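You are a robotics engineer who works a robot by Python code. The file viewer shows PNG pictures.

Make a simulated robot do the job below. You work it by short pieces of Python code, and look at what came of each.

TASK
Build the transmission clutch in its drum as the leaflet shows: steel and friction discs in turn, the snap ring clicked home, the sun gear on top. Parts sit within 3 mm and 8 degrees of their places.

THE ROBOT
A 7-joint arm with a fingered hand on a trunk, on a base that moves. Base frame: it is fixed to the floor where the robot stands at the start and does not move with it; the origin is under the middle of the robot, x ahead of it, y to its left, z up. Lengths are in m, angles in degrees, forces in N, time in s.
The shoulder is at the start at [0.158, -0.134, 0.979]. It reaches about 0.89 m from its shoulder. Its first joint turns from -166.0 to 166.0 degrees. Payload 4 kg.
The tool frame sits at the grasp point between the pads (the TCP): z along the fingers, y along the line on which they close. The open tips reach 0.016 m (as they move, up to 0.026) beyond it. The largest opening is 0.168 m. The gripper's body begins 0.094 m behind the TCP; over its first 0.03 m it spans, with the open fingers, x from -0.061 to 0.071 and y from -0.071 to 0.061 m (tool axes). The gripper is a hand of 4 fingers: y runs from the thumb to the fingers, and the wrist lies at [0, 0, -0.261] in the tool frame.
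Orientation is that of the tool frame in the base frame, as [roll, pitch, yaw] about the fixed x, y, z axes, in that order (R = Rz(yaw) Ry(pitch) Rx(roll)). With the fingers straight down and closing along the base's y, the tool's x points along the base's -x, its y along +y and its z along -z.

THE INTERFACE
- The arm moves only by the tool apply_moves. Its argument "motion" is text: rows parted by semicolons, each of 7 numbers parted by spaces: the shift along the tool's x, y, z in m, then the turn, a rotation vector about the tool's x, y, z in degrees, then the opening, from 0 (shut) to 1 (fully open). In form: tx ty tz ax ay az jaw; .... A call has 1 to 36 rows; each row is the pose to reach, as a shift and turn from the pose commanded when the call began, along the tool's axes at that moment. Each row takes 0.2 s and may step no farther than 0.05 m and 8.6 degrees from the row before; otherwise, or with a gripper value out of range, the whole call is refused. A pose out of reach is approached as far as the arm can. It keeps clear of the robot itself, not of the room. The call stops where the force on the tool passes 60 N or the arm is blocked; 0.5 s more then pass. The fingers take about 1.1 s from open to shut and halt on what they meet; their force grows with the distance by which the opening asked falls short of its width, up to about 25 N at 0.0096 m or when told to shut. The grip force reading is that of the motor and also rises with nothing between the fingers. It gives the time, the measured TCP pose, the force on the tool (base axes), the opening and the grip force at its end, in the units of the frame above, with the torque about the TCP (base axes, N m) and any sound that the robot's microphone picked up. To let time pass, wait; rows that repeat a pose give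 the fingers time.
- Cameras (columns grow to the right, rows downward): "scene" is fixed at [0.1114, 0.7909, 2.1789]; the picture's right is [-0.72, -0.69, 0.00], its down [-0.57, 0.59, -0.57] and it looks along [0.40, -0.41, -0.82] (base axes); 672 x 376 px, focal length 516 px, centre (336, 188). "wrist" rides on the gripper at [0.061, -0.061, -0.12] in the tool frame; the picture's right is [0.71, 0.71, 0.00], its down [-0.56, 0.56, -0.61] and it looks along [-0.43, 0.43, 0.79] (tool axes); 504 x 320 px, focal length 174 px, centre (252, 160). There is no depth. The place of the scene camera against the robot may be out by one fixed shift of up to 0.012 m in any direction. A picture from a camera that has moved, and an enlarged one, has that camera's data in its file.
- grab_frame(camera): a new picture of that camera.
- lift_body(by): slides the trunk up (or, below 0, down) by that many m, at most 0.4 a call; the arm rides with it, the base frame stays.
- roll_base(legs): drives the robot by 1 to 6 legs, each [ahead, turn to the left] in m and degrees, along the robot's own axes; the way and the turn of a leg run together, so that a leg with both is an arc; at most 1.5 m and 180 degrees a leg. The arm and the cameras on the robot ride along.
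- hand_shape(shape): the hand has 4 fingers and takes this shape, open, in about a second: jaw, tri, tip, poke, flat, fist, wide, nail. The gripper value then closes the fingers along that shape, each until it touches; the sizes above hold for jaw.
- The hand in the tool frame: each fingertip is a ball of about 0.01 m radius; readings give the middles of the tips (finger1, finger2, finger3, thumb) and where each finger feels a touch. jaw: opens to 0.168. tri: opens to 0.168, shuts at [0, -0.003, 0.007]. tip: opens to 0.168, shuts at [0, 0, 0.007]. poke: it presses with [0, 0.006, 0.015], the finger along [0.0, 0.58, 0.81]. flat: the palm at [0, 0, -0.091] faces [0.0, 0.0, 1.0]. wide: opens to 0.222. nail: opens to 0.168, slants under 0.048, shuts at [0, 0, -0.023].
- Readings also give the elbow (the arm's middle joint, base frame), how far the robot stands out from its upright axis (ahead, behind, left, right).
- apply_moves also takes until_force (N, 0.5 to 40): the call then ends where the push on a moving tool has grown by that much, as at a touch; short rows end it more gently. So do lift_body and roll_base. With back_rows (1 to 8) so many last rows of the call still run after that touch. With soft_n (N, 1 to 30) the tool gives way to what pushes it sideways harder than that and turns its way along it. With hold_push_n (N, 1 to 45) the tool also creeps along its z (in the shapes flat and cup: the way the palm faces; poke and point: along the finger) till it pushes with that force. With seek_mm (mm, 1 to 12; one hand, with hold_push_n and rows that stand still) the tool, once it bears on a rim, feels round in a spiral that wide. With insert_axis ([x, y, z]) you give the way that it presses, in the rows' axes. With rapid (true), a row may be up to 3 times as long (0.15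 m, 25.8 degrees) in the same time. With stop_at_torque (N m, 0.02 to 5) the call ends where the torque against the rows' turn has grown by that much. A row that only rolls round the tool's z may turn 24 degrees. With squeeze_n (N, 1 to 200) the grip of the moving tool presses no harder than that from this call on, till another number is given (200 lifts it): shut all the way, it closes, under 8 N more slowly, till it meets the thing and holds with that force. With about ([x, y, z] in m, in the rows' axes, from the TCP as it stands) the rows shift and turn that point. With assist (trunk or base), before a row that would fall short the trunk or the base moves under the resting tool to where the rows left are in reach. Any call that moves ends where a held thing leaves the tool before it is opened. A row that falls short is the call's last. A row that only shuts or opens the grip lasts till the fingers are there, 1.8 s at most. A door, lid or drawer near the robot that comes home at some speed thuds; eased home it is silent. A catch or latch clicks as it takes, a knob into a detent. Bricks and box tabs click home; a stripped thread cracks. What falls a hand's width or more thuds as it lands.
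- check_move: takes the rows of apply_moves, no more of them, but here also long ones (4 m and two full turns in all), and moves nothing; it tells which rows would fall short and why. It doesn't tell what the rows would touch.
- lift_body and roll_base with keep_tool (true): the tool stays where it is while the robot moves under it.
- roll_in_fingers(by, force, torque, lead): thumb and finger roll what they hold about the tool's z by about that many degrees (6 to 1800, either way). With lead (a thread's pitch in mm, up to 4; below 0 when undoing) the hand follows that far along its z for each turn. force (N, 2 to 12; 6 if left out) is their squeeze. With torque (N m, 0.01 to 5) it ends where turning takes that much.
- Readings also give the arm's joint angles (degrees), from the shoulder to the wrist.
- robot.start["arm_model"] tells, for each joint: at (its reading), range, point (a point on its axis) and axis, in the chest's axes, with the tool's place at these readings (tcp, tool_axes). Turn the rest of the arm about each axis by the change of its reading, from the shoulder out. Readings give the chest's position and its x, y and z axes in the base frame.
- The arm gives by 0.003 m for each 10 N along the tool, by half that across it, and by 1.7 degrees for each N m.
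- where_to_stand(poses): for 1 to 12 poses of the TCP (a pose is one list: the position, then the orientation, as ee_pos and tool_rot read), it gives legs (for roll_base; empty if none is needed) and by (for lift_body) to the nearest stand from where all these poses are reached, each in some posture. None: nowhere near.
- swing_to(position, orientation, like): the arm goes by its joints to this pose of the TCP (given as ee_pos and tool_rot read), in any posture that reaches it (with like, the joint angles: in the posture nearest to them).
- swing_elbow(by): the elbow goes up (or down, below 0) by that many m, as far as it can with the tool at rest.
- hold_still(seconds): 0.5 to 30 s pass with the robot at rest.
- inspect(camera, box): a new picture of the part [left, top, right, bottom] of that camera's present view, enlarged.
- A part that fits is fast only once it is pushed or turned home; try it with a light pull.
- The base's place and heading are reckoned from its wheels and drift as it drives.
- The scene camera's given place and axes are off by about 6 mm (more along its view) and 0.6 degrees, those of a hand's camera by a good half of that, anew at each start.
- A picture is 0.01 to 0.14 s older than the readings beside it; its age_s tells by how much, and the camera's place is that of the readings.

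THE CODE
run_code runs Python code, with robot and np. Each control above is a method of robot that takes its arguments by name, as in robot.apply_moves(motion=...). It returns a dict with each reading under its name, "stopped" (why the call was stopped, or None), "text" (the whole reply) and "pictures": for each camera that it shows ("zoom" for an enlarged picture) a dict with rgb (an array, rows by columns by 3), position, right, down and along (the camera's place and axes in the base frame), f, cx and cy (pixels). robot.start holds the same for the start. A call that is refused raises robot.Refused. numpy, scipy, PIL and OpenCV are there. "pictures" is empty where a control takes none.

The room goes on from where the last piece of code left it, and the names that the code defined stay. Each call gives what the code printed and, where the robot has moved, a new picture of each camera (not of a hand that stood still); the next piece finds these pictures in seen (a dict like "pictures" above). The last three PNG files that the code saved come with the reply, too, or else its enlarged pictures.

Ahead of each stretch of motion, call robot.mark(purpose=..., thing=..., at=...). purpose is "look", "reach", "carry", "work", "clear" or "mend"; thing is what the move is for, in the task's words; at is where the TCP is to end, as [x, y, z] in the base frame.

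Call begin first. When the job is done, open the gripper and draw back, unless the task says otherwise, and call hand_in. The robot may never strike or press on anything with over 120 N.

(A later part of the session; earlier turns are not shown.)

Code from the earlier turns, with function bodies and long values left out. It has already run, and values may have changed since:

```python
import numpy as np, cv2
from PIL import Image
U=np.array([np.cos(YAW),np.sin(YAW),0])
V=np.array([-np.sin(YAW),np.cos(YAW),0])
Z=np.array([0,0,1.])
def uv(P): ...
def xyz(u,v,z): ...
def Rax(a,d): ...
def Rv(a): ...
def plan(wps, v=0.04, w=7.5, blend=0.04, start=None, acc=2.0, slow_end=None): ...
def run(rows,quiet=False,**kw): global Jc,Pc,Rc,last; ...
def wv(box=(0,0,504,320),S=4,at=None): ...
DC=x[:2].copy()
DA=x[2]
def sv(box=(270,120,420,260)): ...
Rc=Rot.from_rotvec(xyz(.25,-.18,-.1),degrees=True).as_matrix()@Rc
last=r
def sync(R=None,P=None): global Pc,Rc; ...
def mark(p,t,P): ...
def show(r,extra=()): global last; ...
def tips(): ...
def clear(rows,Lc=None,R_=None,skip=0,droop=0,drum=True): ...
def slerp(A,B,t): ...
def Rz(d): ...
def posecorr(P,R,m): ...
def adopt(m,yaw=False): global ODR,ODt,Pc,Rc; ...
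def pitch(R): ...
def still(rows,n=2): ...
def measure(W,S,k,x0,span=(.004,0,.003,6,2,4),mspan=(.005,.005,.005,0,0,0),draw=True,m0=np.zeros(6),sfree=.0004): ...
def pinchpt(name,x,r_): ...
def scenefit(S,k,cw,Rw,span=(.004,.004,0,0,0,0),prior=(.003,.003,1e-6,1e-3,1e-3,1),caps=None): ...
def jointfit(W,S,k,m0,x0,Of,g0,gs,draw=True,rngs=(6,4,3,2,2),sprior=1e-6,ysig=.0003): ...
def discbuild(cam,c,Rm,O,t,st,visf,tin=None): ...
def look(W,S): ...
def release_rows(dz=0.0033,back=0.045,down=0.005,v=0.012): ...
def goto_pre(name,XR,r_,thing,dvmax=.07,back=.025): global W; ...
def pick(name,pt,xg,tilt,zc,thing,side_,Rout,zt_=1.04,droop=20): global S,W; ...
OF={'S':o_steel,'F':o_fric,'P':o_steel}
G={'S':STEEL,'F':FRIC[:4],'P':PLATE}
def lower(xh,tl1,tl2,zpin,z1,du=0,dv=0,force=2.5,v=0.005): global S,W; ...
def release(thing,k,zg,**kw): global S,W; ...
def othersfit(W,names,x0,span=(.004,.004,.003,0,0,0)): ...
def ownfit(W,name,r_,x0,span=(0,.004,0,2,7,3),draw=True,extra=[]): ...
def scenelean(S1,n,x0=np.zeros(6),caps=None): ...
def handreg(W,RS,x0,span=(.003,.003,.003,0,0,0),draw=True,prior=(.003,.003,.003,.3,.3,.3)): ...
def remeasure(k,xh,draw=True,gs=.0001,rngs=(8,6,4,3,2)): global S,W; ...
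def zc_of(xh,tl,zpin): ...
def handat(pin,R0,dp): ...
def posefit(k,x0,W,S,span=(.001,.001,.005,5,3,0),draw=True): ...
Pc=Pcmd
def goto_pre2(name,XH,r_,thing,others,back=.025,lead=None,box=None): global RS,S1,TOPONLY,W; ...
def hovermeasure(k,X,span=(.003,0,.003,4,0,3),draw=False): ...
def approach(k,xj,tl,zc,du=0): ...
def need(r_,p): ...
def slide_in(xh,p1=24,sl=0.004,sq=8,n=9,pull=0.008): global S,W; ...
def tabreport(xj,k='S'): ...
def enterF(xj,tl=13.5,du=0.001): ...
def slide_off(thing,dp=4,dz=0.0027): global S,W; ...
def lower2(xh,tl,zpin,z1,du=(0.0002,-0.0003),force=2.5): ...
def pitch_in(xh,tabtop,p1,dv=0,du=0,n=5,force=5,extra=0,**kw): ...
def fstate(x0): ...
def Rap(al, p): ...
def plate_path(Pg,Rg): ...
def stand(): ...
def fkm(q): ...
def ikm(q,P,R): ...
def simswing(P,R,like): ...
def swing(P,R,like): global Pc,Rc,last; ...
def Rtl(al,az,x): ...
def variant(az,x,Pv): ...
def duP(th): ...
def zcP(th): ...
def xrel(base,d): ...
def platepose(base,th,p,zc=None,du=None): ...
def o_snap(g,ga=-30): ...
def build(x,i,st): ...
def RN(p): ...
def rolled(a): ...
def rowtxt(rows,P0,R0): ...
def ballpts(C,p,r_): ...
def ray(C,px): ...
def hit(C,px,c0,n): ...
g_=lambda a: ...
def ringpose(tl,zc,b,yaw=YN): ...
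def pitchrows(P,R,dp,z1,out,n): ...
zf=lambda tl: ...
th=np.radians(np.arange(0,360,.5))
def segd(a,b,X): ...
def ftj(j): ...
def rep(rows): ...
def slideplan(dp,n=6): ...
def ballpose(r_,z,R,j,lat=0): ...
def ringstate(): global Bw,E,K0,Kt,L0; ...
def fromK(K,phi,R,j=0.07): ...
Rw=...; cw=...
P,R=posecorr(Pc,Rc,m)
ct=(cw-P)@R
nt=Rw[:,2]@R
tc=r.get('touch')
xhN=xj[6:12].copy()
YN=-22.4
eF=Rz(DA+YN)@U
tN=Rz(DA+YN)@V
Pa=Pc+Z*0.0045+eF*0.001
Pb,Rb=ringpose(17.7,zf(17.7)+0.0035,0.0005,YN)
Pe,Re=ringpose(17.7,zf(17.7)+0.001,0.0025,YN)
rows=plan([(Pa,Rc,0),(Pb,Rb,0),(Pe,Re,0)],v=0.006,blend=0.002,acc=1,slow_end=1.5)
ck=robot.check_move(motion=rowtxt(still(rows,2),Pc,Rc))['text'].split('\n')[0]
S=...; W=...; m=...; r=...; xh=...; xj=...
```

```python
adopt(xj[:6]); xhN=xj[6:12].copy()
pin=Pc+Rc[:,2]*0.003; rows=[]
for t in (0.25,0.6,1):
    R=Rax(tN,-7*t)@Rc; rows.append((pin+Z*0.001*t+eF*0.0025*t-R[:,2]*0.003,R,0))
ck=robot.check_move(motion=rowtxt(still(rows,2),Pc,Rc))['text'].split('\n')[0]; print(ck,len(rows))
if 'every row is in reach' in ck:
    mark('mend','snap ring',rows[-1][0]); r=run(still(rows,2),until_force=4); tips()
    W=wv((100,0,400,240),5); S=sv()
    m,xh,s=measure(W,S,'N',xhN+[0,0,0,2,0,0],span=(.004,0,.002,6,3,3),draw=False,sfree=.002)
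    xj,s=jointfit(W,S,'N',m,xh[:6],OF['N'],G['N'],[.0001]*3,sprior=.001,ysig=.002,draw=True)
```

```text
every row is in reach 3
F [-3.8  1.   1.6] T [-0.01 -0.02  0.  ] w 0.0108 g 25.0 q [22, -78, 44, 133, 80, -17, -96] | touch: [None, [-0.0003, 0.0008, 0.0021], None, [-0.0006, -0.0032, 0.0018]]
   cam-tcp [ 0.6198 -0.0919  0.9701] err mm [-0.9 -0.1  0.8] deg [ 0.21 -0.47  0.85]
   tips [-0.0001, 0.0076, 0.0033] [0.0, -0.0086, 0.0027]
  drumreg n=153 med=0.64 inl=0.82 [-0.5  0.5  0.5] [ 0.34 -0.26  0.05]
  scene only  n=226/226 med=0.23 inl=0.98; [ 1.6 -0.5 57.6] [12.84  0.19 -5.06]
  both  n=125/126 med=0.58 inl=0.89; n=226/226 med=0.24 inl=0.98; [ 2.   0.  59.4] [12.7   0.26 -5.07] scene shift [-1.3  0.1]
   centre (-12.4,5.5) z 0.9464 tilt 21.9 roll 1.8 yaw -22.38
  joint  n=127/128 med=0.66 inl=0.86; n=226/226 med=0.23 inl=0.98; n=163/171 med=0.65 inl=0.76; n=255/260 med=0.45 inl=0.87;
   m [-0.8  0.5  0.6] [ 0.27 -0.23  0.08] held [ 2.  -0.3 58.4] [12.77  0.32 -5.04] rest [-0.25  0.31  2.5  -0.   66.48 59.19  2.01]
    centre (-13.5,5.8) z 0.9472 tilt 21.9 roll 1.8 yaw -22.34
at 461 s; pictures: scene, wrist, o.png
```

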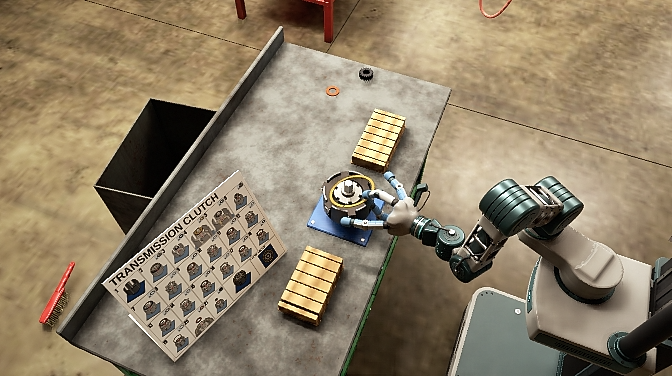

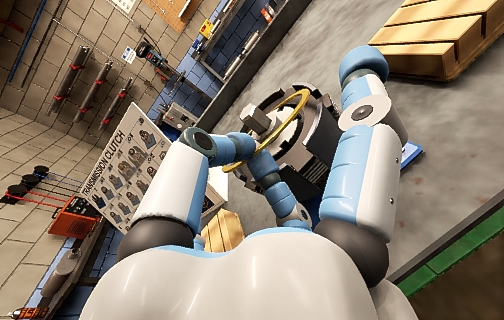

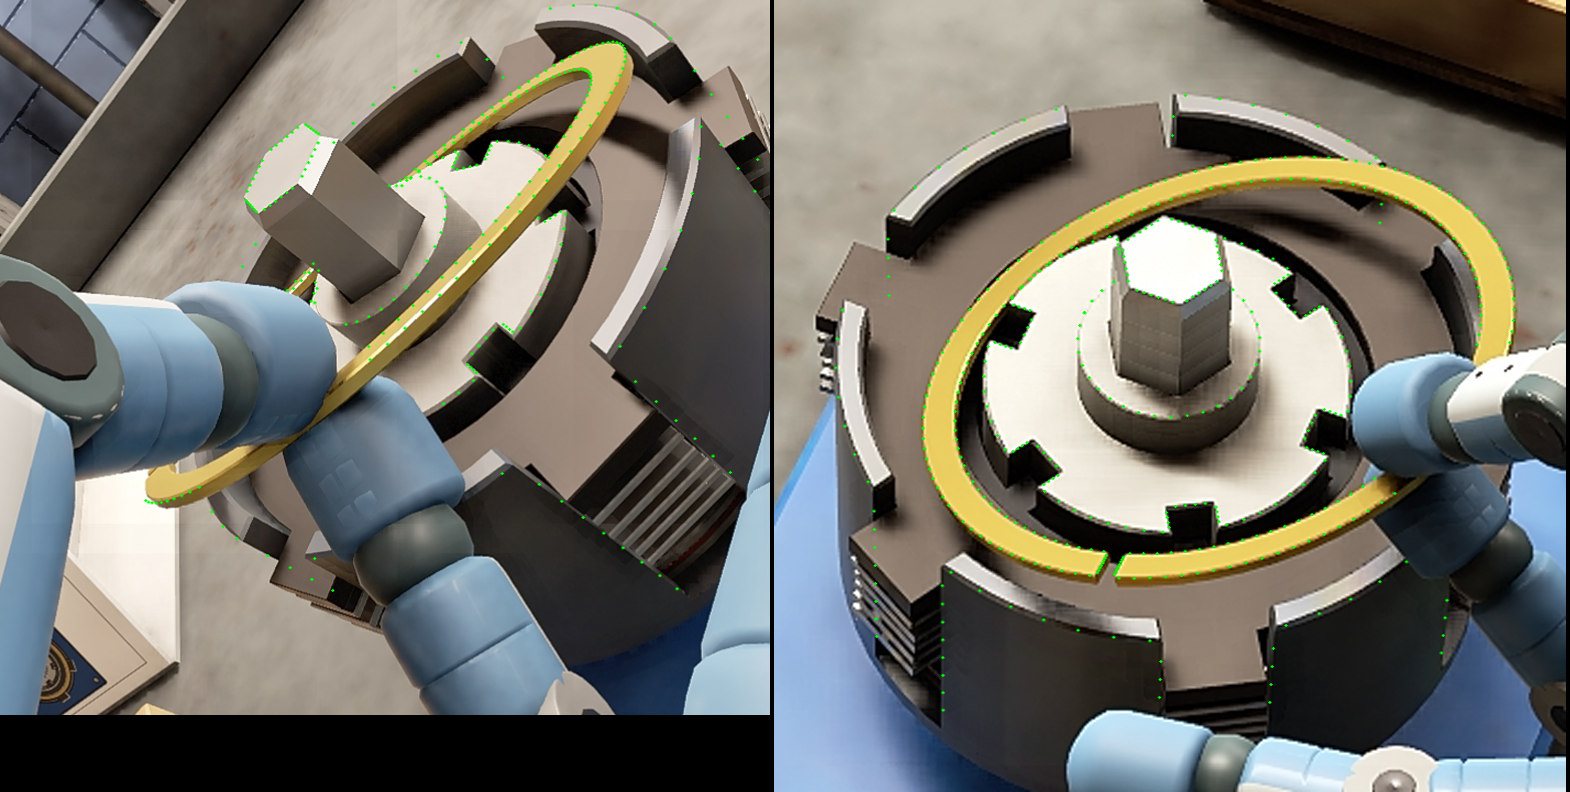

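```python
adopt(xj[:6]); xhN=xj[6:12].copy()
rows=[(Pc+Z*d,Rc,0) for d in (0.0012,0.0025,0.004)]
ck=robot.check_move(motion=rowtxt(still(rows,2),Pc,Rc))['text'].split('\n')[0]; print(ck,len(rows))
if 'every row is in reach' in ck:
    mark('mend','snap ring',rows[-1][0]); r=run(still(rows,2)); tips()
    W=wv((100,0,400,240),5); S=sv()
    m,xh,s=measure(W,S,'N',xhN+[0,0,0,-4,0,0],span=(.004,0,.002,8,3,3),draw=False,sfree=.002)
    xj,s=jointfit(W,S,'N',m,xh[:6],OF['N'],G['N'],[.0001]*3,sprior=.001,ysig=.002,draw=True)
```

```text
every row is in reach 3
F [-0.6 -0.  -0.6] T [0.01 0.04 0.  ] w 0.0107 g 25.7 q [22, -77, 43, 133, 79, -17, -97] | touch: [None, [-0.0009, 0.001, 0.0021], None, [0.0006, -0.0036, 0.0021]]
   cam-tcp [ 0.6202 -0.0926  0.9725] err mm [ 0.2 -1.4 -1.4] deg [-0.09 -0.18  0.71]
   tips [-0.0001, 0.0076, 0.0033] [0.0, -0.0086, 0.0027]
  drumreg n=157 med=0.57 inl=0.82 [ 0.7 -1.1 -1.1] [ 0.04  0.06 -0.04]
  scene only  n=226/226 med=0.21 inl=0.98; [ 1.3 -0.5 58. ] [14.13 -0.17 -4.6 ]
  both  n=129/130 med=0.54 inl=0.88; n=226/226 med=0.23 inl=0.98; [ 1.5  0.1 59.9] [13.99 -0.12 -4.61] scene shift [-1.3 -0. ]
   centre (-11.9,4.8) z 0.9479 tilt 23.2 roll 2.1 yaw -21.78
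  joint  n=128/129 med=0.60 inl=0.84; n=226/226 med=0.22 inl=0.97; n=170/177 med=0.62 inl=0.79; n=254/258 med=0.45 inl=0.88;
   m [ 0.5 -1.1 -1. ] [-0.01  0.12  0.  ] held [ 1.6 -0.2 58.8] [14.04 -0.04 -4.56] rest [-0.25  0.27  2.5  -0.   66.48 59.19  2.01]
    centre (-13.0,5.1) z 0.9487 tilt 23.3 roll 2.1 yaw -21.71
at 462 s; pictures: scene, wrist, o.png
```

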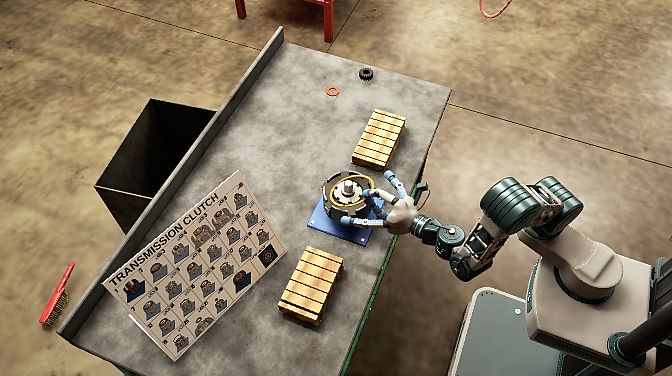

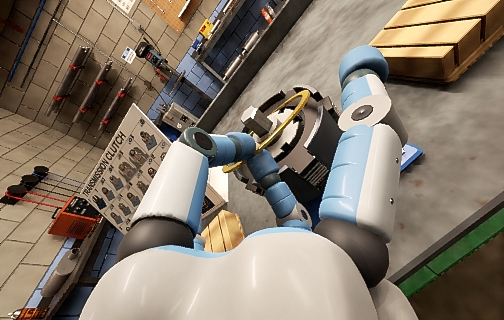

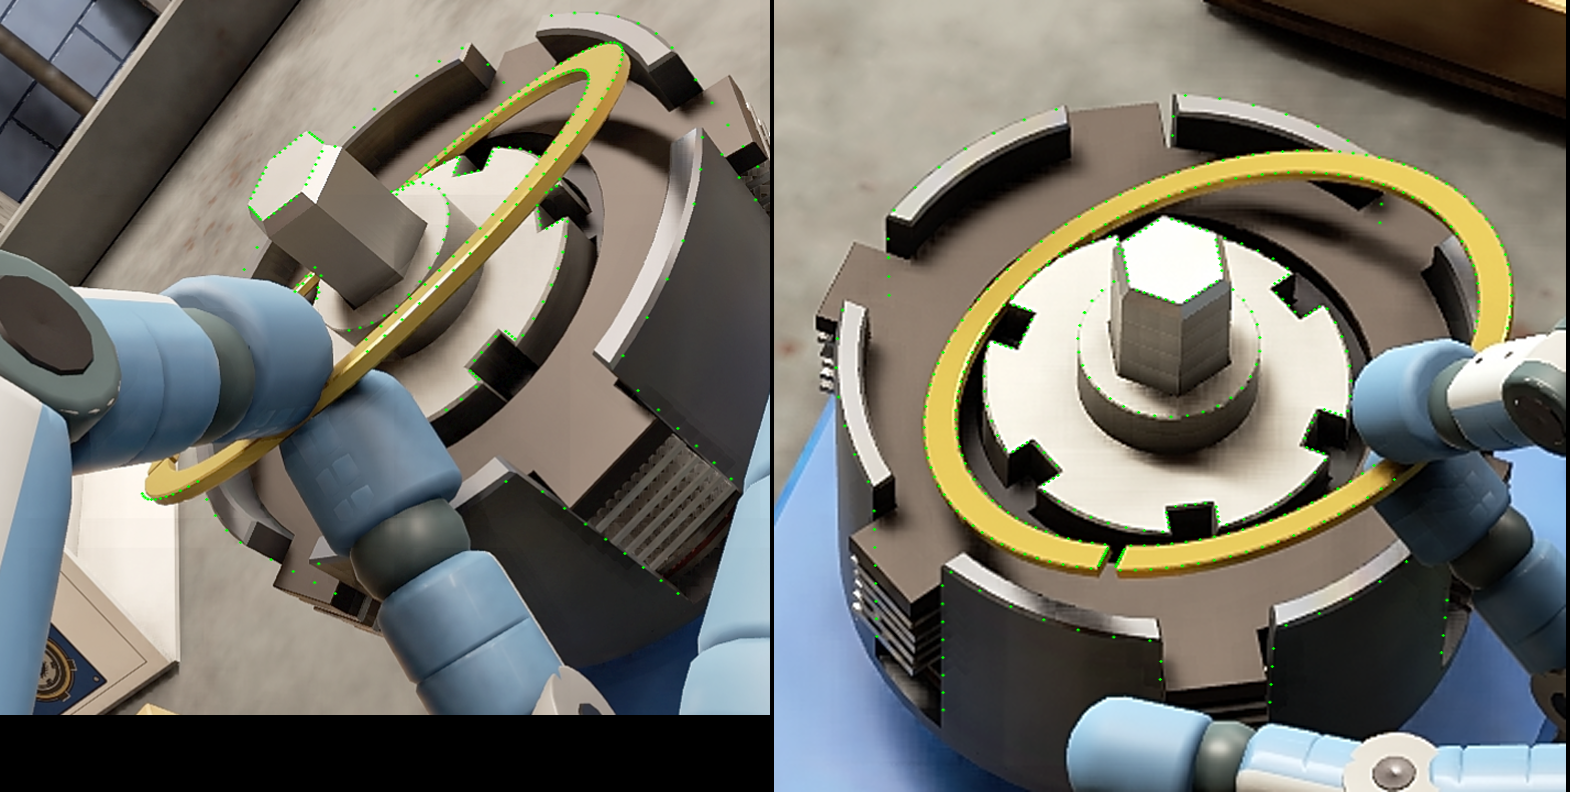

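```python
adopt(xj[:6]); xhN=xj[6:12].copy()
rows=[(Pc+Z*d,Rc,0) for d in (0.0012,0.0025,0.0038,0.005)]
ck=robot.check_move(motion=rowtxt(still(rows,3),Pc,Rc))['text'].split('\n')[0]; print(ck,len(rows))
if 'every row is in reach' in ck:
    mark('mend','snap ring',rows[-1][0]); r=run(still(rows,3),until_force=8); tips()
    W=wv((100,0,400,240),5); S=sv()
    m,xh,s=measure(W,S,'N',xhN+[0,0,0,-4,0,0],span=(.004,0,.002,9,3,3),draw=False,sfree=.002)
    xj,s=jointfit(W,S,'N',m,xh[:6],OF['N'],G['N'],[.0001]*3,sprior=.001,ysig=.002,draw=True)
```

```text
every row is in reach 4
F [ 0.1  0.1 -0.4] T [ 0.    0.01 -0.04] w 0.0107 g 24.9 q [22, -77, 42, 134, 79, -17, -98] | touch: [None, [0.0001, 0.0015, 0.0023], None, [-0.0003, -0.0017, 0.0025]]
   cam-tcp [ 0.6206 -0.0934  0.9767] err mm [ 0.1 -1.  -1.3] deg [-0.04 -0.35  0.77]
   tips [-0.0001, 0.0076, 0.0033] [0.0004, -0.0073, 0.0028]
  drumreg n=151 med=0.52 inl=0.80 [ 0.6  0.3 -0.3] [ 0.09 -0.05 -0.04]
  scene only  n=226/226 med=0.22 inl=0.97; [ 1.4  0.2 58.1] [15.3   0.01 -4.5 ]
  both  n=125/128 med=0.50 inl=0.91; n=226/226 med=0.24 inl=0.97; [ 1.4  0.4 59.7] [15.22  0.08 -4.48] scene shift [-1.2 -0.1]
   centre (-12.1,5.5) z 0.9514 tilt 24.5 roll 1.9 yaw -21.68
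  joint  n=127/129 med=0.56 inl=0.87; n=226/226 med=0.24 inl=0.97; n=161/169 med=0.54 inl=0.80; n=251/255 med=0.47 inl=0.87;
   m [ 0.4  0.3 -0.2] [ 0.05 -0.05 -0.  ] held [ 1.6  0.1 58.8] [15.29  0.07 -4.47] rest [-0.24  0.26  2.5  -0.   66.49 59.15  2.01]
    centre (-13.2,5.6) z 0.9521 tilt 24.5 roll 2.0 yaw -21.64
at 464 s; pictures: scene, wrist, o.png
```

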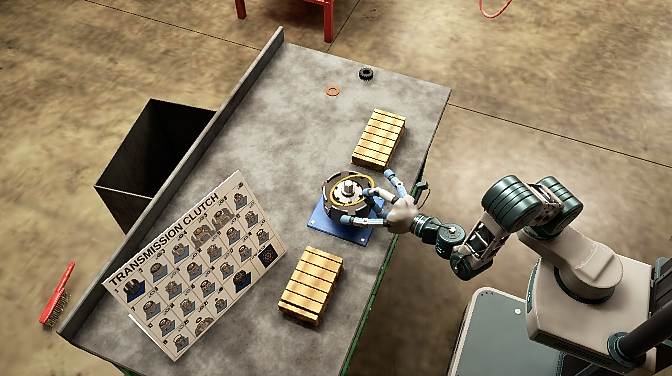

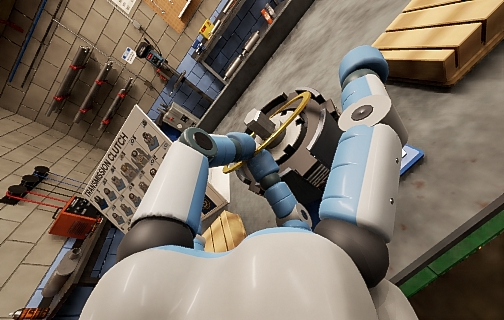

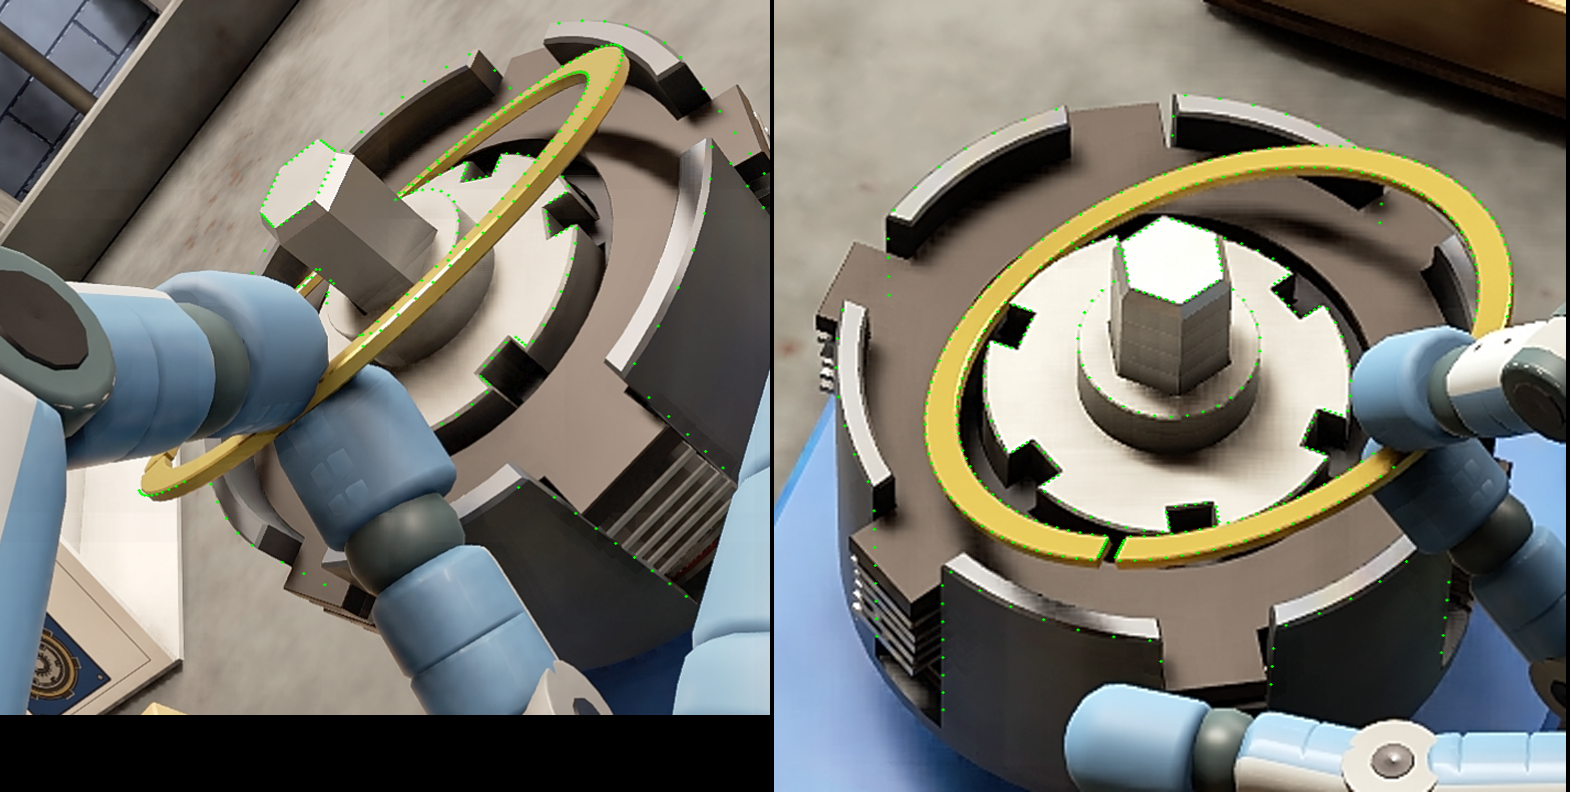

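```python
adopt(xj[:6]); xhN=xj[6:12].copy()
e2=Rz(-18.6)@U; t2=Rz(-18.6)@V; R0=Rc.copy(); p0=pitch(Rc); C0=xyz(DC[0],DC[1],0)
pin=Pc+Rc[:,2]*0.003; print('pinch r %.4f lat %.4f z %.4f p %.1f'%(-(pin-C0)@e2,(pin-C0)@t2,pin[2],p0))
Lp=0.1298
def wp(tau,rfar,ex,p,lat=0):
    a=np.radians(tau); R=Rax(t2,p-p0)@R0; q=C0-e2*(Lp*np.cos(a)-rfar)+t2*lat+Z*(0.9234+Lp*np.sin(a)+ex); return (q-R[:,2]*0.003,R,0)
w1=(Pc+Z*0.0025+e2*0.003,Rc,0)
wps=[w1,wp(24,0.056,0.002,10,0.0005),wp(20.5,0.0635,0.0005,17),wp(16,0.0665,0,27)]
for w_ in wps: q=w_[0]+w_[1][:,2]*.003; print('  r %.4f z %.4f'%(-(q-C0)@e2,q[2]))
rows=plan(wps,v=0.005,w=3,blend=0.002,acc=1,slow_end=1.5)
ck=robot.check_move(motion=rowtxt(still(rows,2),Pc,Rc))['text'].split('\n')[0]; print(ck,len(rows))
if 'every row is in reach' in ck:
    mark('carry','snap ring',rows[-1][0]); r=run(still(rows,2),until_force=4); tips()
    W=wv((100,0,400,240),5); S=sv()
    x,m,(cw,Rw)=posefit('N',[0.001,0,0.942,16,1,-22],W,S,span=(.004,.004,.006,7,4,0)); ringstate()
```

```text
pinch r 0.0717 lat 0.0013 z 0.9773 p 9.3
  r 0.0687 z 0.9798
  r 0.0626 z 0.9782
  r 0.0581 z 0.9694
  r 0.0583 z 0.9592
every row is in reach 9
F [-0.3  0.2 -0.1] T [-0.04 -0.    0.  ] w 0.0109 g 25.5 q [22, -66, 23, 131, 53, -11, -126] | touch: [None, [-0.0002, 0.0012, 0.0017], None, [-0.0001, -0.0018, 0.0019]]
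   cam-tcp [ 0.6338 -0.0979  0.9611] err mm [ 0.4 -0.2  0.6] deg [ 0.16 -0.13  0.76]
   tips [-0.0001, 0.0076, 0.0033] [0.0004, -0.0073, 0.0028]
  drumreg n=108 med=0.45 inl=0.90 [ 0.1 -0.8  1.3] [ 0.16 -0.23  0.27]
  pose  n=211/211 med=0.42 inl=0.99; n=139/140 med=0.47 inl=0.94; centre (1.6,-1.0) z 0.9432 tilt 16.1 roll 1.6 yaw -22.12
ball [-0.0581  0.0189  0.9536] K [-0.0593  0.0193  0.9605] d 7.1 phi 11 az 159 low [ 0.0625 -0.019   0.9235]
at 467 s; pictures: scene, wrist, o.png
```

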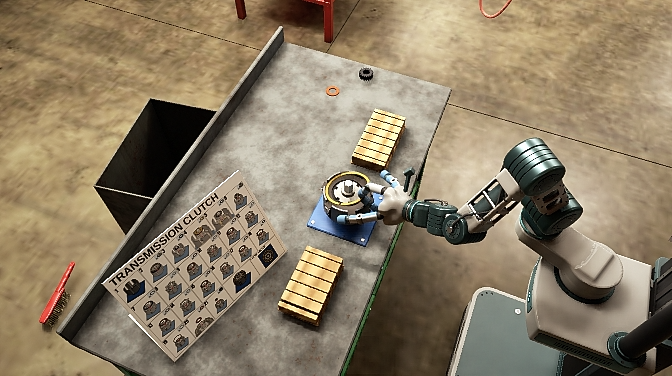

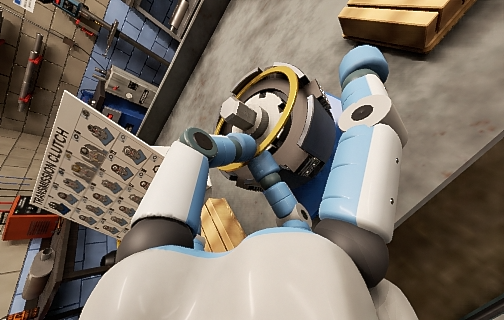

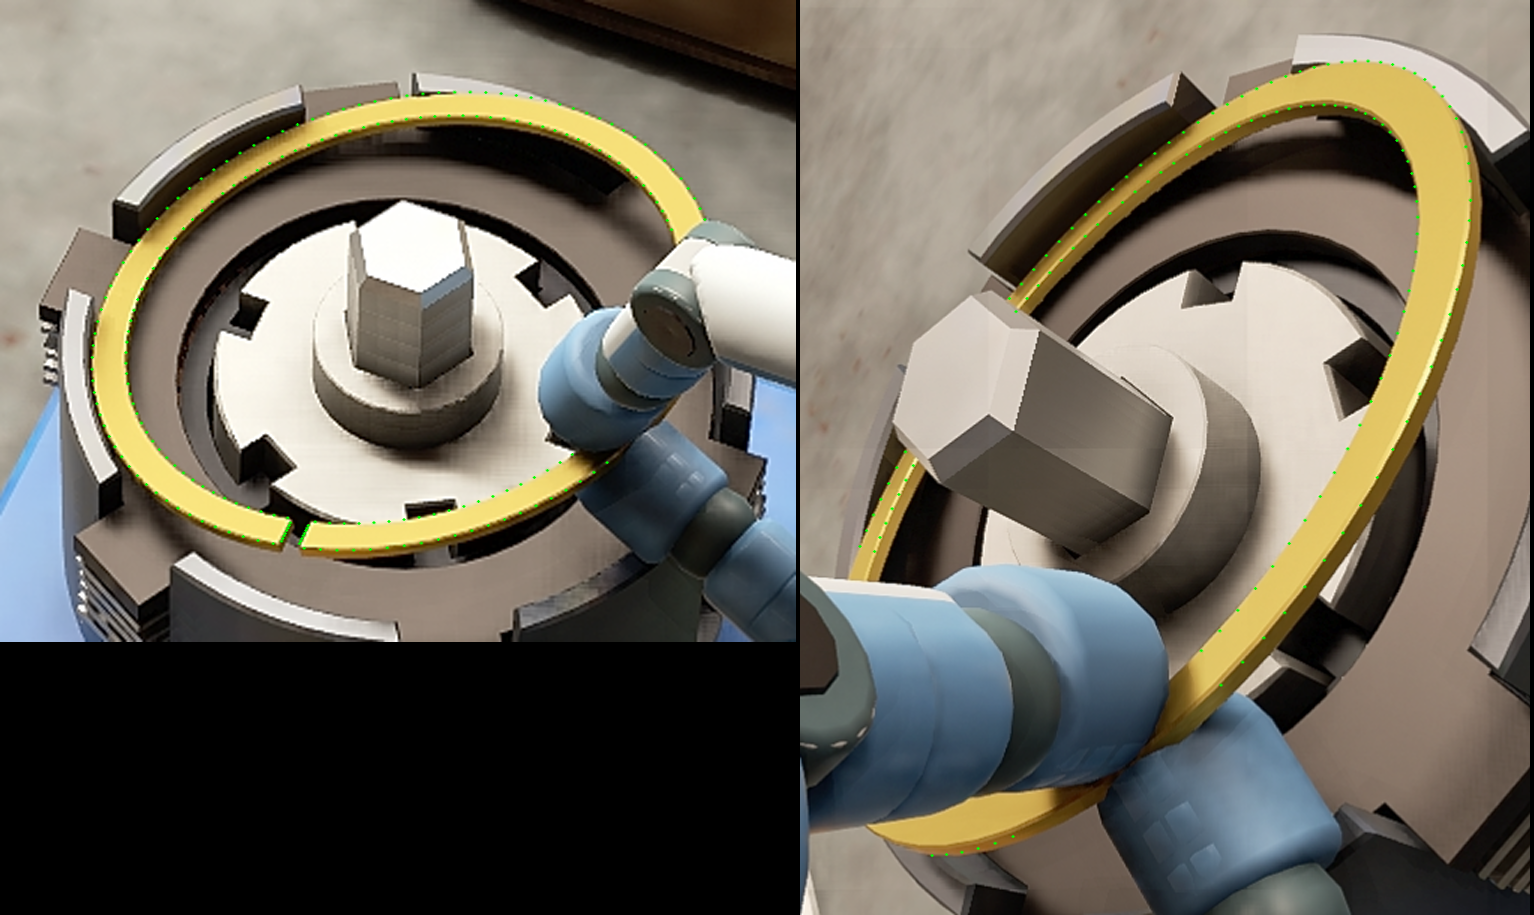

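```python
adopt(m); m=np.zeros(6); R0=Rc.copy(); p0=pitch(Rc)
B0=Pc+Rc@np.array(last['fingertips'][1]); print('ball r %.4f lat %.4f z %.4f'%(-(B0-C0)@e2,(B0-C0)@t2,B0[2]))
def bp(r_,z,p,j,zt_=0.007,y=None):
    R=Rax(t2,p-p0)@R0; return (C0-e2*r_+t2*0.0002+Z*z-R@np.array([0,0.0092+0.084*j if y is None else y,zt_]),R,j)
rowsO=[bp(.0609,.9532,p0,0.03,0.006),bp(.0607,.9526,p0+1.5,0.05)]
for t in np.linspace(0,1,11)[1:]:
    u_=t if t<.9 else 1; s_=np.interp(t,[0,.1,.9,1],[0,.07,.94,1])
    rowsO.append(bp(.0607+.0072*s_,.9526-.004*s_,p0+1.5+(71-p0-1.5)*s_,0.05))
rep(rowsO)
ck=robot.check_move(motion=rowtxt(still(rowsO,1),Pc,Rc))['text'].split('\n')[0]; print(ck)
if 'every row is in reach' in ck:
    mark('carry','snap ring',rowsO[-1][0]); r=run(still(rowsO,1)); tips()
    W=wv((130,0,400,260),5); S=sv()
    x,m,(cw,Rw)=posefit('N',[0.0,0,0.938,12,1,-22],W,S,span=(.005,.004,.007,8,4,0)); ringstate()
```

```text
ball r 0.0610 lat -0.0006 z 0.9536
p 27 j 0.03 ball r 60.8 z 0.9534 | finger-wall 15.4 thumb-shaft 36.6
p 28 j 0.05 ball r 61.5 z 0.9533 | finger-wall 16.0 thumb-shaft 35.7
p 31 j 0.05 ball r 62.0 z 0.9530 | finger-wall 16.6 thumb-shaft 34.7
p 36 j 0.05 ball r 62.7 z 0.9526 | finger-wall 17.3 thumb-shaft 33.3
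p 41 j 0.05 ball r 63.4 z 0.9523 | finger-wall 17.8 thumb-shaft 32.0
p 45 j 0.05 ball r 64.1 z 0.9519 | finger-wall 17.7 thumb-shaft 30.9
p 50 j 0.05 ball r 64.8 z 0.9515 | finger-wall 17.4 thumb-shaft 30.1
p 54 j 0.05 ball r 65.5 z 0.9511 | finger-wall 16.9 thumb-shaft 29.2
p 59 j 0.05 ball r 66.2 z 0.9507 | finger-wall 16.5 thumb-shaft 27.9
p 64 j 0.05 ball r 66.9 z 0.9503 | finger-wall 16.1 thumb-shaft 26.2
p 68 j 0.05 ball r 67.6 z 0.9498 | finger-wall 15.7 thumb-shaft 24.0
p 71 j 0.05 ball r 68.0 z 0.9496 | finger-wall 15.5 thumb-shaft 22.7
every row is in reach
F [-0.2  0.8 -0.3] T [ 0.03  0.01 -0.01] w 0.0085 g 0.1 q [24, -54, 15, 113, 28, 21, -150] STOP stopped in row 9: the held thing left the tool; the commanded pose is now t
   cam-tcp [ 0.6361 -0.0994  0.9632] err mm [-0.6 -0.8  3.6] deg [ -6.32 -17.78   0.4 ]
   tips [0.0, 0.0153, 0.0071] [-0.0001, -0.0127, 0.0073]
  drumreg n=130 med=0.62 inl=0.77 [ 1.  -0.3  0.7] [ 0.03  0.12 -0.62]
  pose  n=211/219 med=0.61 inl=0.88; n=187/187 med=0.44 inl=0.90; centre (2.6,-0.9) z 0.9404 tilt 14.7 roll 2.1 yaw -21.52
ball [-0.0614  0.0198  0.9489] K [-0.0588  0.0191  0.9562] d 7.9 phi 20 az -16 low [ 0.0648 -0.0157  0.9221]
at 469 s; pictures: scene, wrist, o.png
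```

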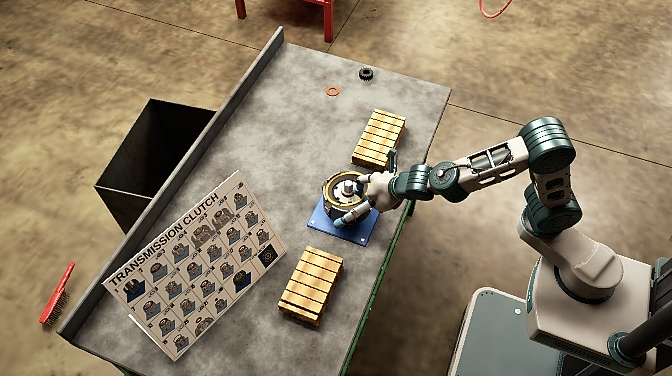

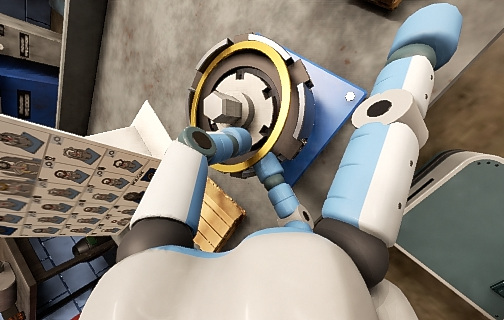

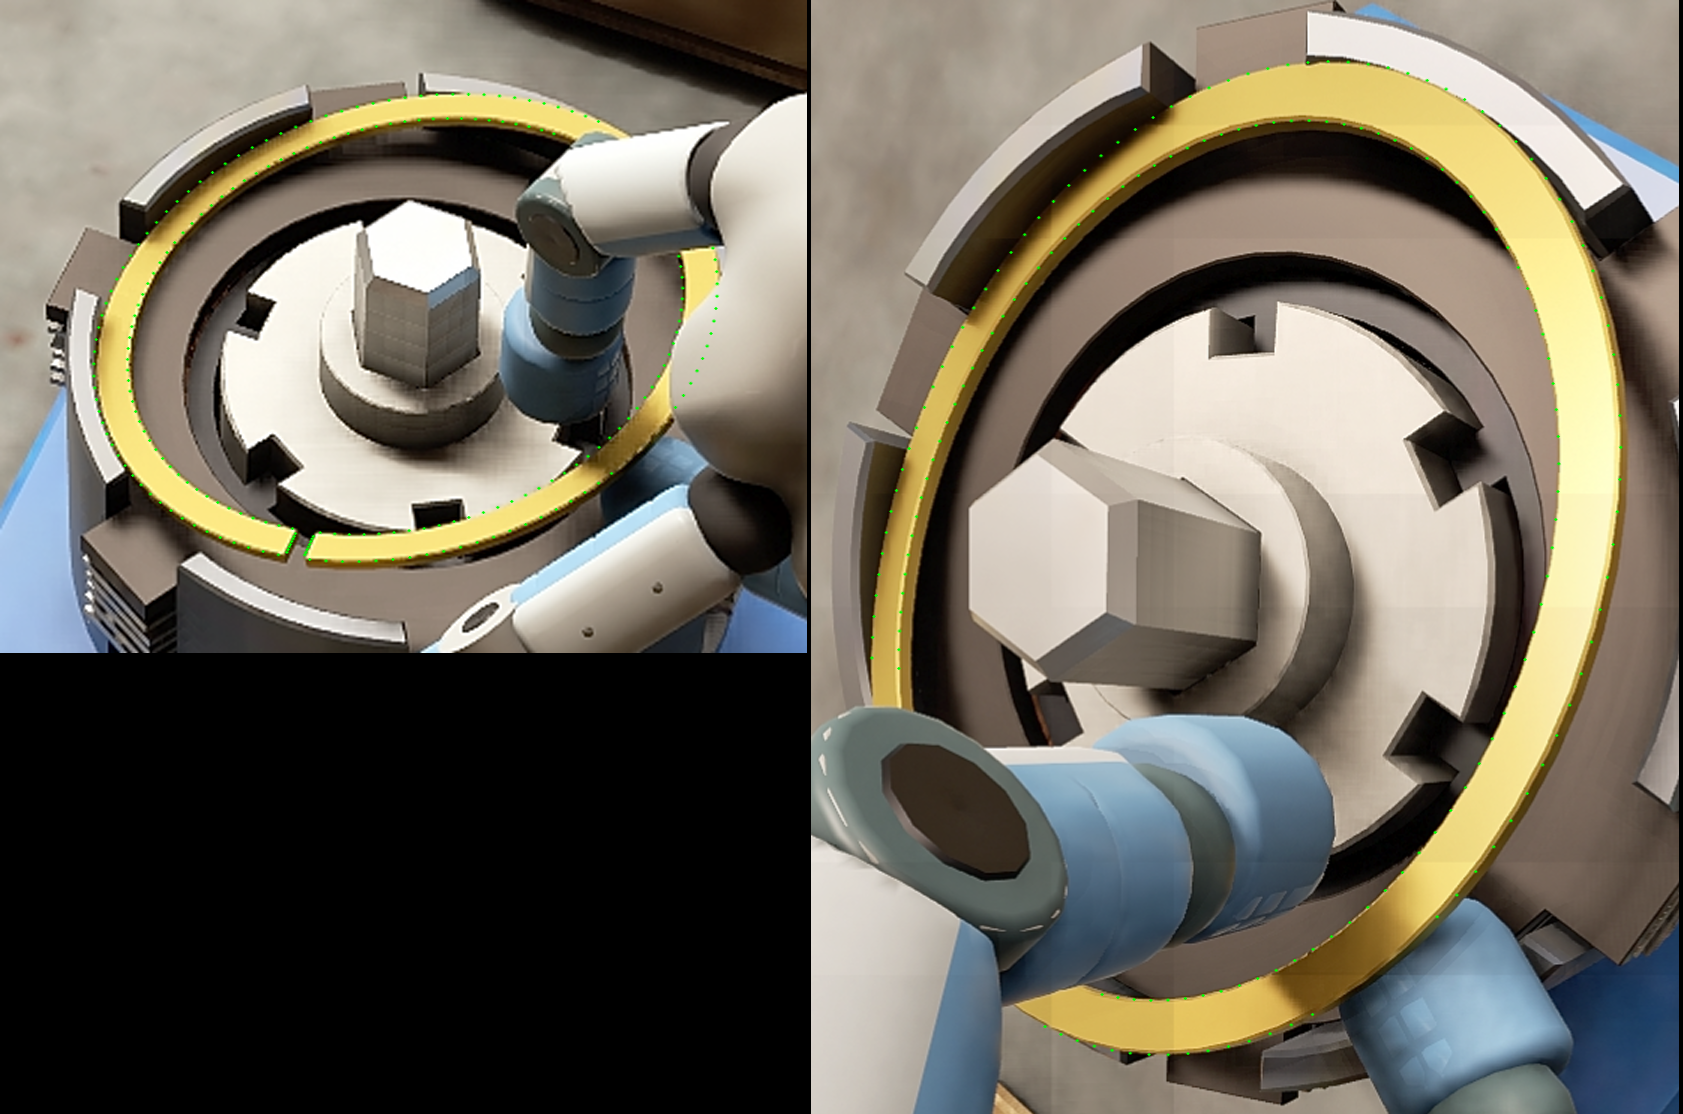

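```python
adopt(m); m=np.zeros(6); R0=Rc.copy(); p0=pitch(Rc); yb=last['fingertips'][1][1]
B0=Pc+Rc@np.array(last['fingertips'][1]); print('ball r %.4f lat %.4f z %.4f p %.1f'%(-(B0-C0)@e2,(B0-C0)@t2,B0[2],p0))
rowsO=[bp(r_,z,p0+dp,0.05,y=yb) for r_,z,dp in [(.0650,.9488,3),(.0657,.9486,8),(.0665,.9484,13),(.0674,.9482,18),(.0686,.948,22),(.0703,.948,25),(.0725,.948,27),(.0755,.948,28.5),(.079,.9485,29.5),(.081,.949,30)]]
rep(rowsO)
ck=robot.check_move(motion=rowtxt(still(rowsO,1),Pc,Rc))['text'].split('\n')[0]; print(ck)
if 'every row is in reach' in ck:
    mark('clear','snap ring',rowsO[-1][0]); r=run(still(rowsO,1)); tips()
    W=wv((130,0,400,260),5); S=sv()
    x,m,(cw,Rw)=posefit('N',[-0.002,0.001,0.931,7,0,-22],W,S,span=(.006,.004,.009,8,4,0)); ringstate()
```

```text
ball r 0.0645 lat -0.0008 z 0.9489 p 52.2
p 55 j 0.05 ball r 63.8 z 0.9508 | finger-wall 17.0 thumb-shaft 27.2
p 60 j 0.05 ball r 64.4 z 0.9505 | finger-wall 16.6 thumb-shaft 25.5
p 65 j 0.05 ball r 65.0 z 0.9502 | finger-wall 16.3 thumb-shaft 23.5
p 70 j 0.05 ball r 65.8 z 0.9499 | finger-wall 15.9 thumb-shaft 21.1
p 74 j 0.05 ball r 66.9 z 0.9495 | finger-wall 15.5 thumb-shaft 19.4
p 77 j 0.05 ball r 68.5 z 0.9494 | finger-wall 15.4 thumb-shaft 18.7
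p 79 j 0.05 ball r 70.6 z 0.9494 | finger-wall 15.4 thumb-shaft 19.0
p 81 j 0.05 ball r 73.6 z 0.9493 | finger-wall 15.4 thumb-shaft 20.4
p 82 j 0.05 ball r 77.1 z 0.9498 | finger-wall 16.6 thumb-shaft 22.7
p 82 j 0.05 ball r 79.1 z 0.9503 | finger-wall 17.8 thumb-shaft 24.2
every row is in reach
F [-0.7  0.3 -0.2] T [-0.06  0.01 -0.01] w 0.0088 g 0.1 q [21, -35, 27, 84, 7, 61, -154]
   cam-tcp [ 0.6299 -0.0945  0.9592] err mm [1.9 1.1 1.2] deg [-0.25 -0.52  0.76]
   tips [0.0, 0.0137, 0.0062] [0.0001, -0.0134, 0.0066]
  drumreg n=112 med=0.53 inl=0.76 [2.  0.5 1. ] [-0.09 -0.17  0.08]
  pose  n=135/172 med=0.48 inl=0.90; n=161/161 med=0.30 inl=0.76; centre (0.4,0.3) z 0.9229 tilt -0.1 roll -0.3 yaw -22.84
ball [-0.0733  0.026   0.9509] K [-0.0623  0.0225  0.9215] d 31.6 phi 159 az -18 low [-0.0462 -0.0471  0.9212]
at 472 s; pictures: scene, wrist
```

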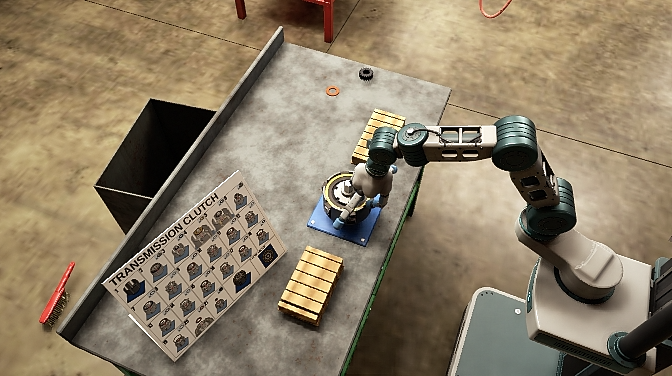

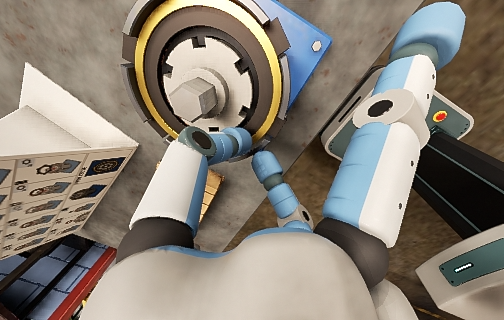

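```python
print(last['text'])
Image.open('o.png').resize((1400,int(1400*Image.open('o.png').size[1]/Image.open('o.png').size[0]))).save('a.png')
```

```text
clock: 471.6
ee_pos: [0.6146, 0.1428, 0.9592]
tool_rot: [-171.7, 1.1, -86.7]
wrist_force: [-0.8, 0.0, -0.2]
ft_torque: [-0.06, -0.01, -0.01]
gripper_width: 0.0088
grip_force: 0.1
shape: tip
fingertips: [[0.124, -0.0001, -0.0125], [0.0, 0.0137, 0.0062], [-0.1237, 0.0002, -0.0136], [0.0001, -0.0134, 0.0066]]
joint angles: [21.1, -35.3, 27.4, 83.9, 7.0, 60.9, -154.5]
elbow: [0.3441, -0.0167, 1.2856]
joints allow a turn about the tool's z of: [330.0, -20.0]
trunk travel left (down, up): [-0.555, 0.035]
robot x, y, heading: [-0.0034, -0.1276, 20.8]
stands out: [0.731, 0.258, 0.267, 0.267]
chest position: [-0.0041, -0.1269, 1.0695]
chest axes: [[0.9341, 0.3569, -0.0001], [-0.3569, 0.9341, -0.0002], [0.0, 0.0002, 1.0]]
at 472 s; pictures: a.png
```

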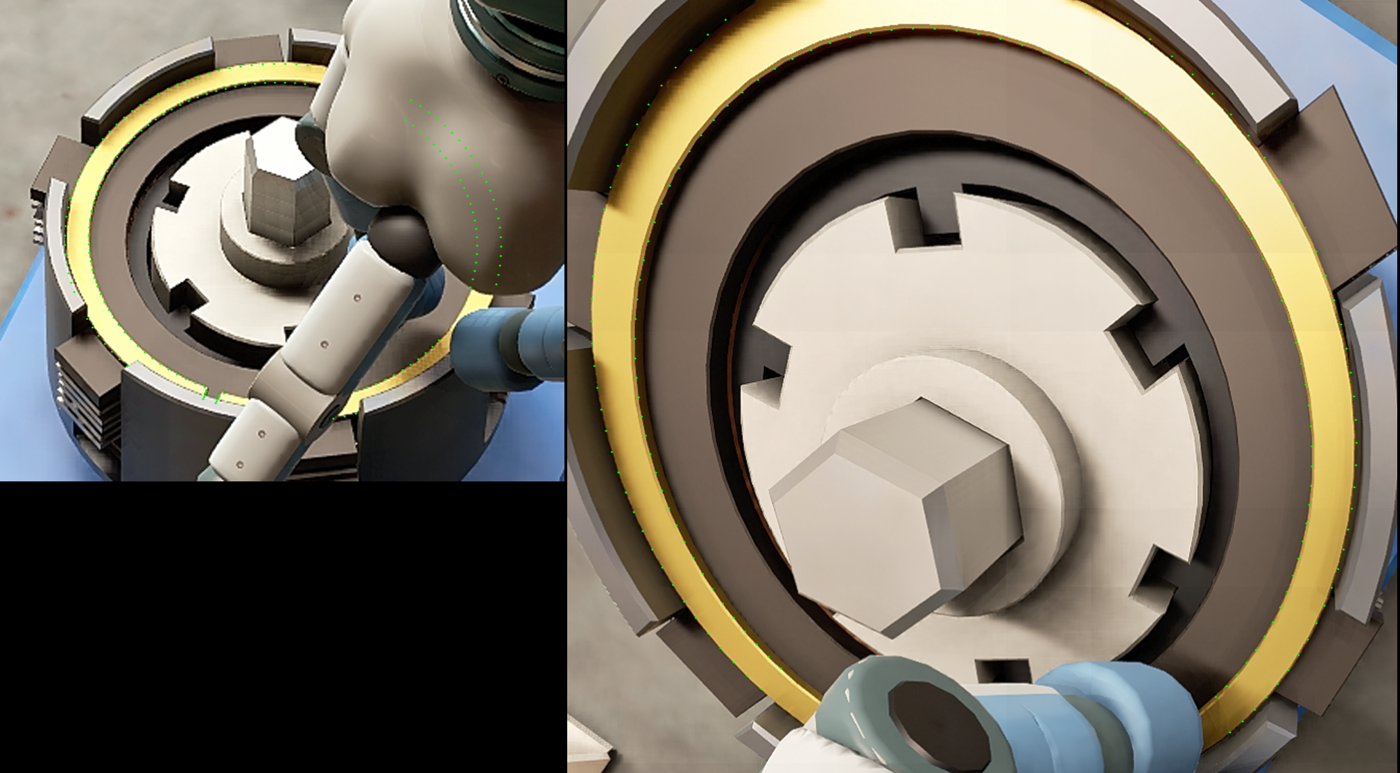

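```python
adopt(m); m=np.zeros(6)
st0,cz0=stand(); print(st0,cz0)
def trace(q,poses,n=8):
    P,R=fkm(q); out=[]
    for P1,R1 in poses:
        for t in np.linspace(0,1,n+1)[1:]:
            o=ikm(q,P+(P1-P)*t,slerp(R,R1,t)); q=o[0] if isinstance(o,tuple) else o
        P,R=P1,R1; e=np.linalg.norm(fkm(q)[0]-P1); out.append((np.round(q).astype(int),round(e*1000)))
    return out
q0=np.array(last['joint angles'])
for sv_ in (-0.25,-0.31,-0.38):
    st=(0.275,sv_,21.65); cz=cz0; print('stand',st)
    for o in trace(q0,[(xyz(*DC,1.0),Rv(120)),(xyz(*DC,.94),Rv(120)),(xyz(*DC,1.02),Rv(120)),(xyz(.934,-.578,.95),Rv(90)),(xyz(.934,-.578,.84),Rv(90)),(xyz(*DC,1.0),Rv(120)),(xyz(.847,-.70,.84),Rv(90))]): print('  ',o)
st,cz=st0,cz0
```

```text
(np.float64(-0.043151965318472076), np.float64(-0.12914215673688395), np.float64(21.859014478247367)) 1.070030702866437
stand (0.275, -0.25, 21.65)
   (array([ 25, -70,  -5, 117,   0,  68, -75]), 0)
   (array([ 31, -77,   3, 121,   0,  56, -74]), 0)
   (array([ 25, -69,  -7, 115,   0,  72, -75]), 0)
   (array([  38,  -12,   53,   42,    0,   85, -116]), 0)
   (array([  44,  -20,   60,   52,    0,   69, -114]), 0)
   (array([ 29, -74,  -3, 115,   0,  68, -75]), 0)
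   (array([  60,  -24,   61,   50,    0,   69, -126]), 0)
stand (0.275, -0.31, 21.65)
   (array([ 15, -65,  -2, 114,   0,  68, -70]), 0)
   (array([ 19, -70,   5, 118,   0,  57, -69]), 0)
   (array([ 14, -63,  -4, 111,   0,  72, -70]), 0)
   (array([  39,  -20,   45,   57,    0,   79, -109]), 0)
   (array([  45,  -27,   54,   63,    0,   63, -107]), 0)
   (array([ 19, -70,   0, 111,   0,  69, -69]), 0)
   (array([  62,  -32,   52,   67,    0,   62, -119]), 0)
stand (0.275, -0.38, 21.65)
   (array([  4, -59,   4, 107,   0,  69, -65]), 0)
   (array([  5, -60,   9, 114,   0,  58, -65]), 0)
   (array([  0, -54,   1, 106,   0,  73, -66]), 0)
   (array([  35,  -22,   38,   68,    0,   74, -103]), 0)
   (array([  41,  -30,   48,   74,    0,   59, -101]), 0)
   (array([  7, -63,   6, 105,   0,  69, -64]), 0)
   (array([  59,  -37,   44,   81,    0,   55, -112]), 0)
at 472 s; pictures: none, as the robot has not moved
```

```python
Fw,Dl=0.308,0.20; thd=2*np.degrees(np.arctan(Dl/Fw)); Ra=Fw/(2*np.sin(np.radians(thd))); La=Ra*np.radians(thd); print(thd,Ra,La)
RP=Rv(120+DA); Pt=xyz(DC[0]-Fw,DC[1]+Dl,1.02)
rows=plan([(Pc+Z*0.055-U*0.02,slerp(Rc,RP,0.12),0.08),(Pt,RP,0.63)],v=0.04,w=7,blend=0.03)
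clear(rows,skip=2)
ck=robot.check_move(motion=rowtxt(rows,Pc,Rc))['text'].split('\n')[0]; print(ck,len(rows))
if 'every row is in reach' in ck:
    mark('reach','snap ring',xyz(*DC,1.02)); r=run(rows); tips(); print(r['stands out'],r['robot x, y, heading'],r['elbow'])
```

```text
65.99541020243258 0.16858 0.19417671504732392
clear hand 78@2 rows 11
every row is in reach 11
F [-0.1  0.9  0.1] T [-0.01 -0.01  0.05] w 0.1045 g 0.2 q [2, -51, -6, 114, 1, 72, -73]
   cam-tcp [0.3788 0.0823 1.0201] err mm [-4.4 -0.7  0.1] deg [-0.19 -0.24  0.51]
   tips [0.0002, 0.0618, 0.007] [-0.0004, -0.0615, 0.0057]
[0.546, 0.258, 0.295, 0.267] [-0.0034, -0.1276, 20.8] [0.213, -0.0463, 1.3355]
at 474 s; pictures: scene, wrist
```

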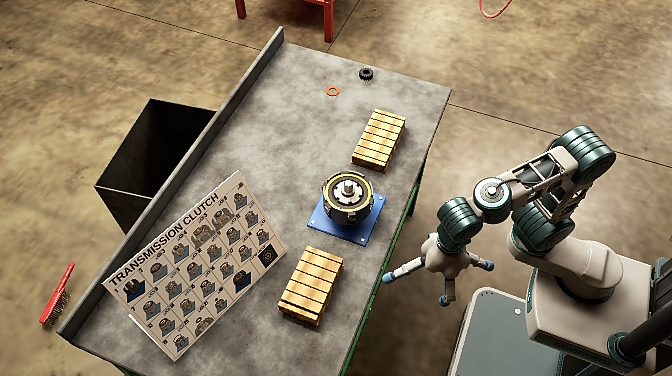

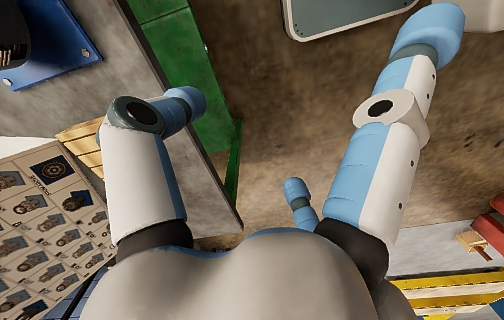

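```python
Spre=sv()
mark('reach','snap ring',xyz(*DC,1.02))
r=robot.roll_base(legs=[[round(La,4),-round(thd,1)],[round(La,4),round(thd,1)]]); show(r); print(r['robot x, y, heading'],r['stands out'])
sync(); print(uv(Pc),uv(Rc[:,1]),stand())
W=wv((100,0,400,240),5); S=sv((250,100,440,290))
Image.fromarray(W['rgb']).resize((1000,800)).save('a.png')
```

```text
F [-0.1 -0.4 -0.4] T [0.   0.   0.02] w 0.1049 g 0.1 q [3, -50, -6, 114, 1, 72, -73]
[0.3585, -0.2161, 18.7] [0.546, 0.256, 0.295, 0.267]
[ 0.6974 -0.1474  1.0198] [-0.4774  0.8787 -0.0025] ((np.float64(0.2667269820755939), np.float64(-0.339033790590989), np.float64(19.759014478247366)), np.float64(1.0715307028664371))
at 480 s; pictures: scene, wrist, a.png
```

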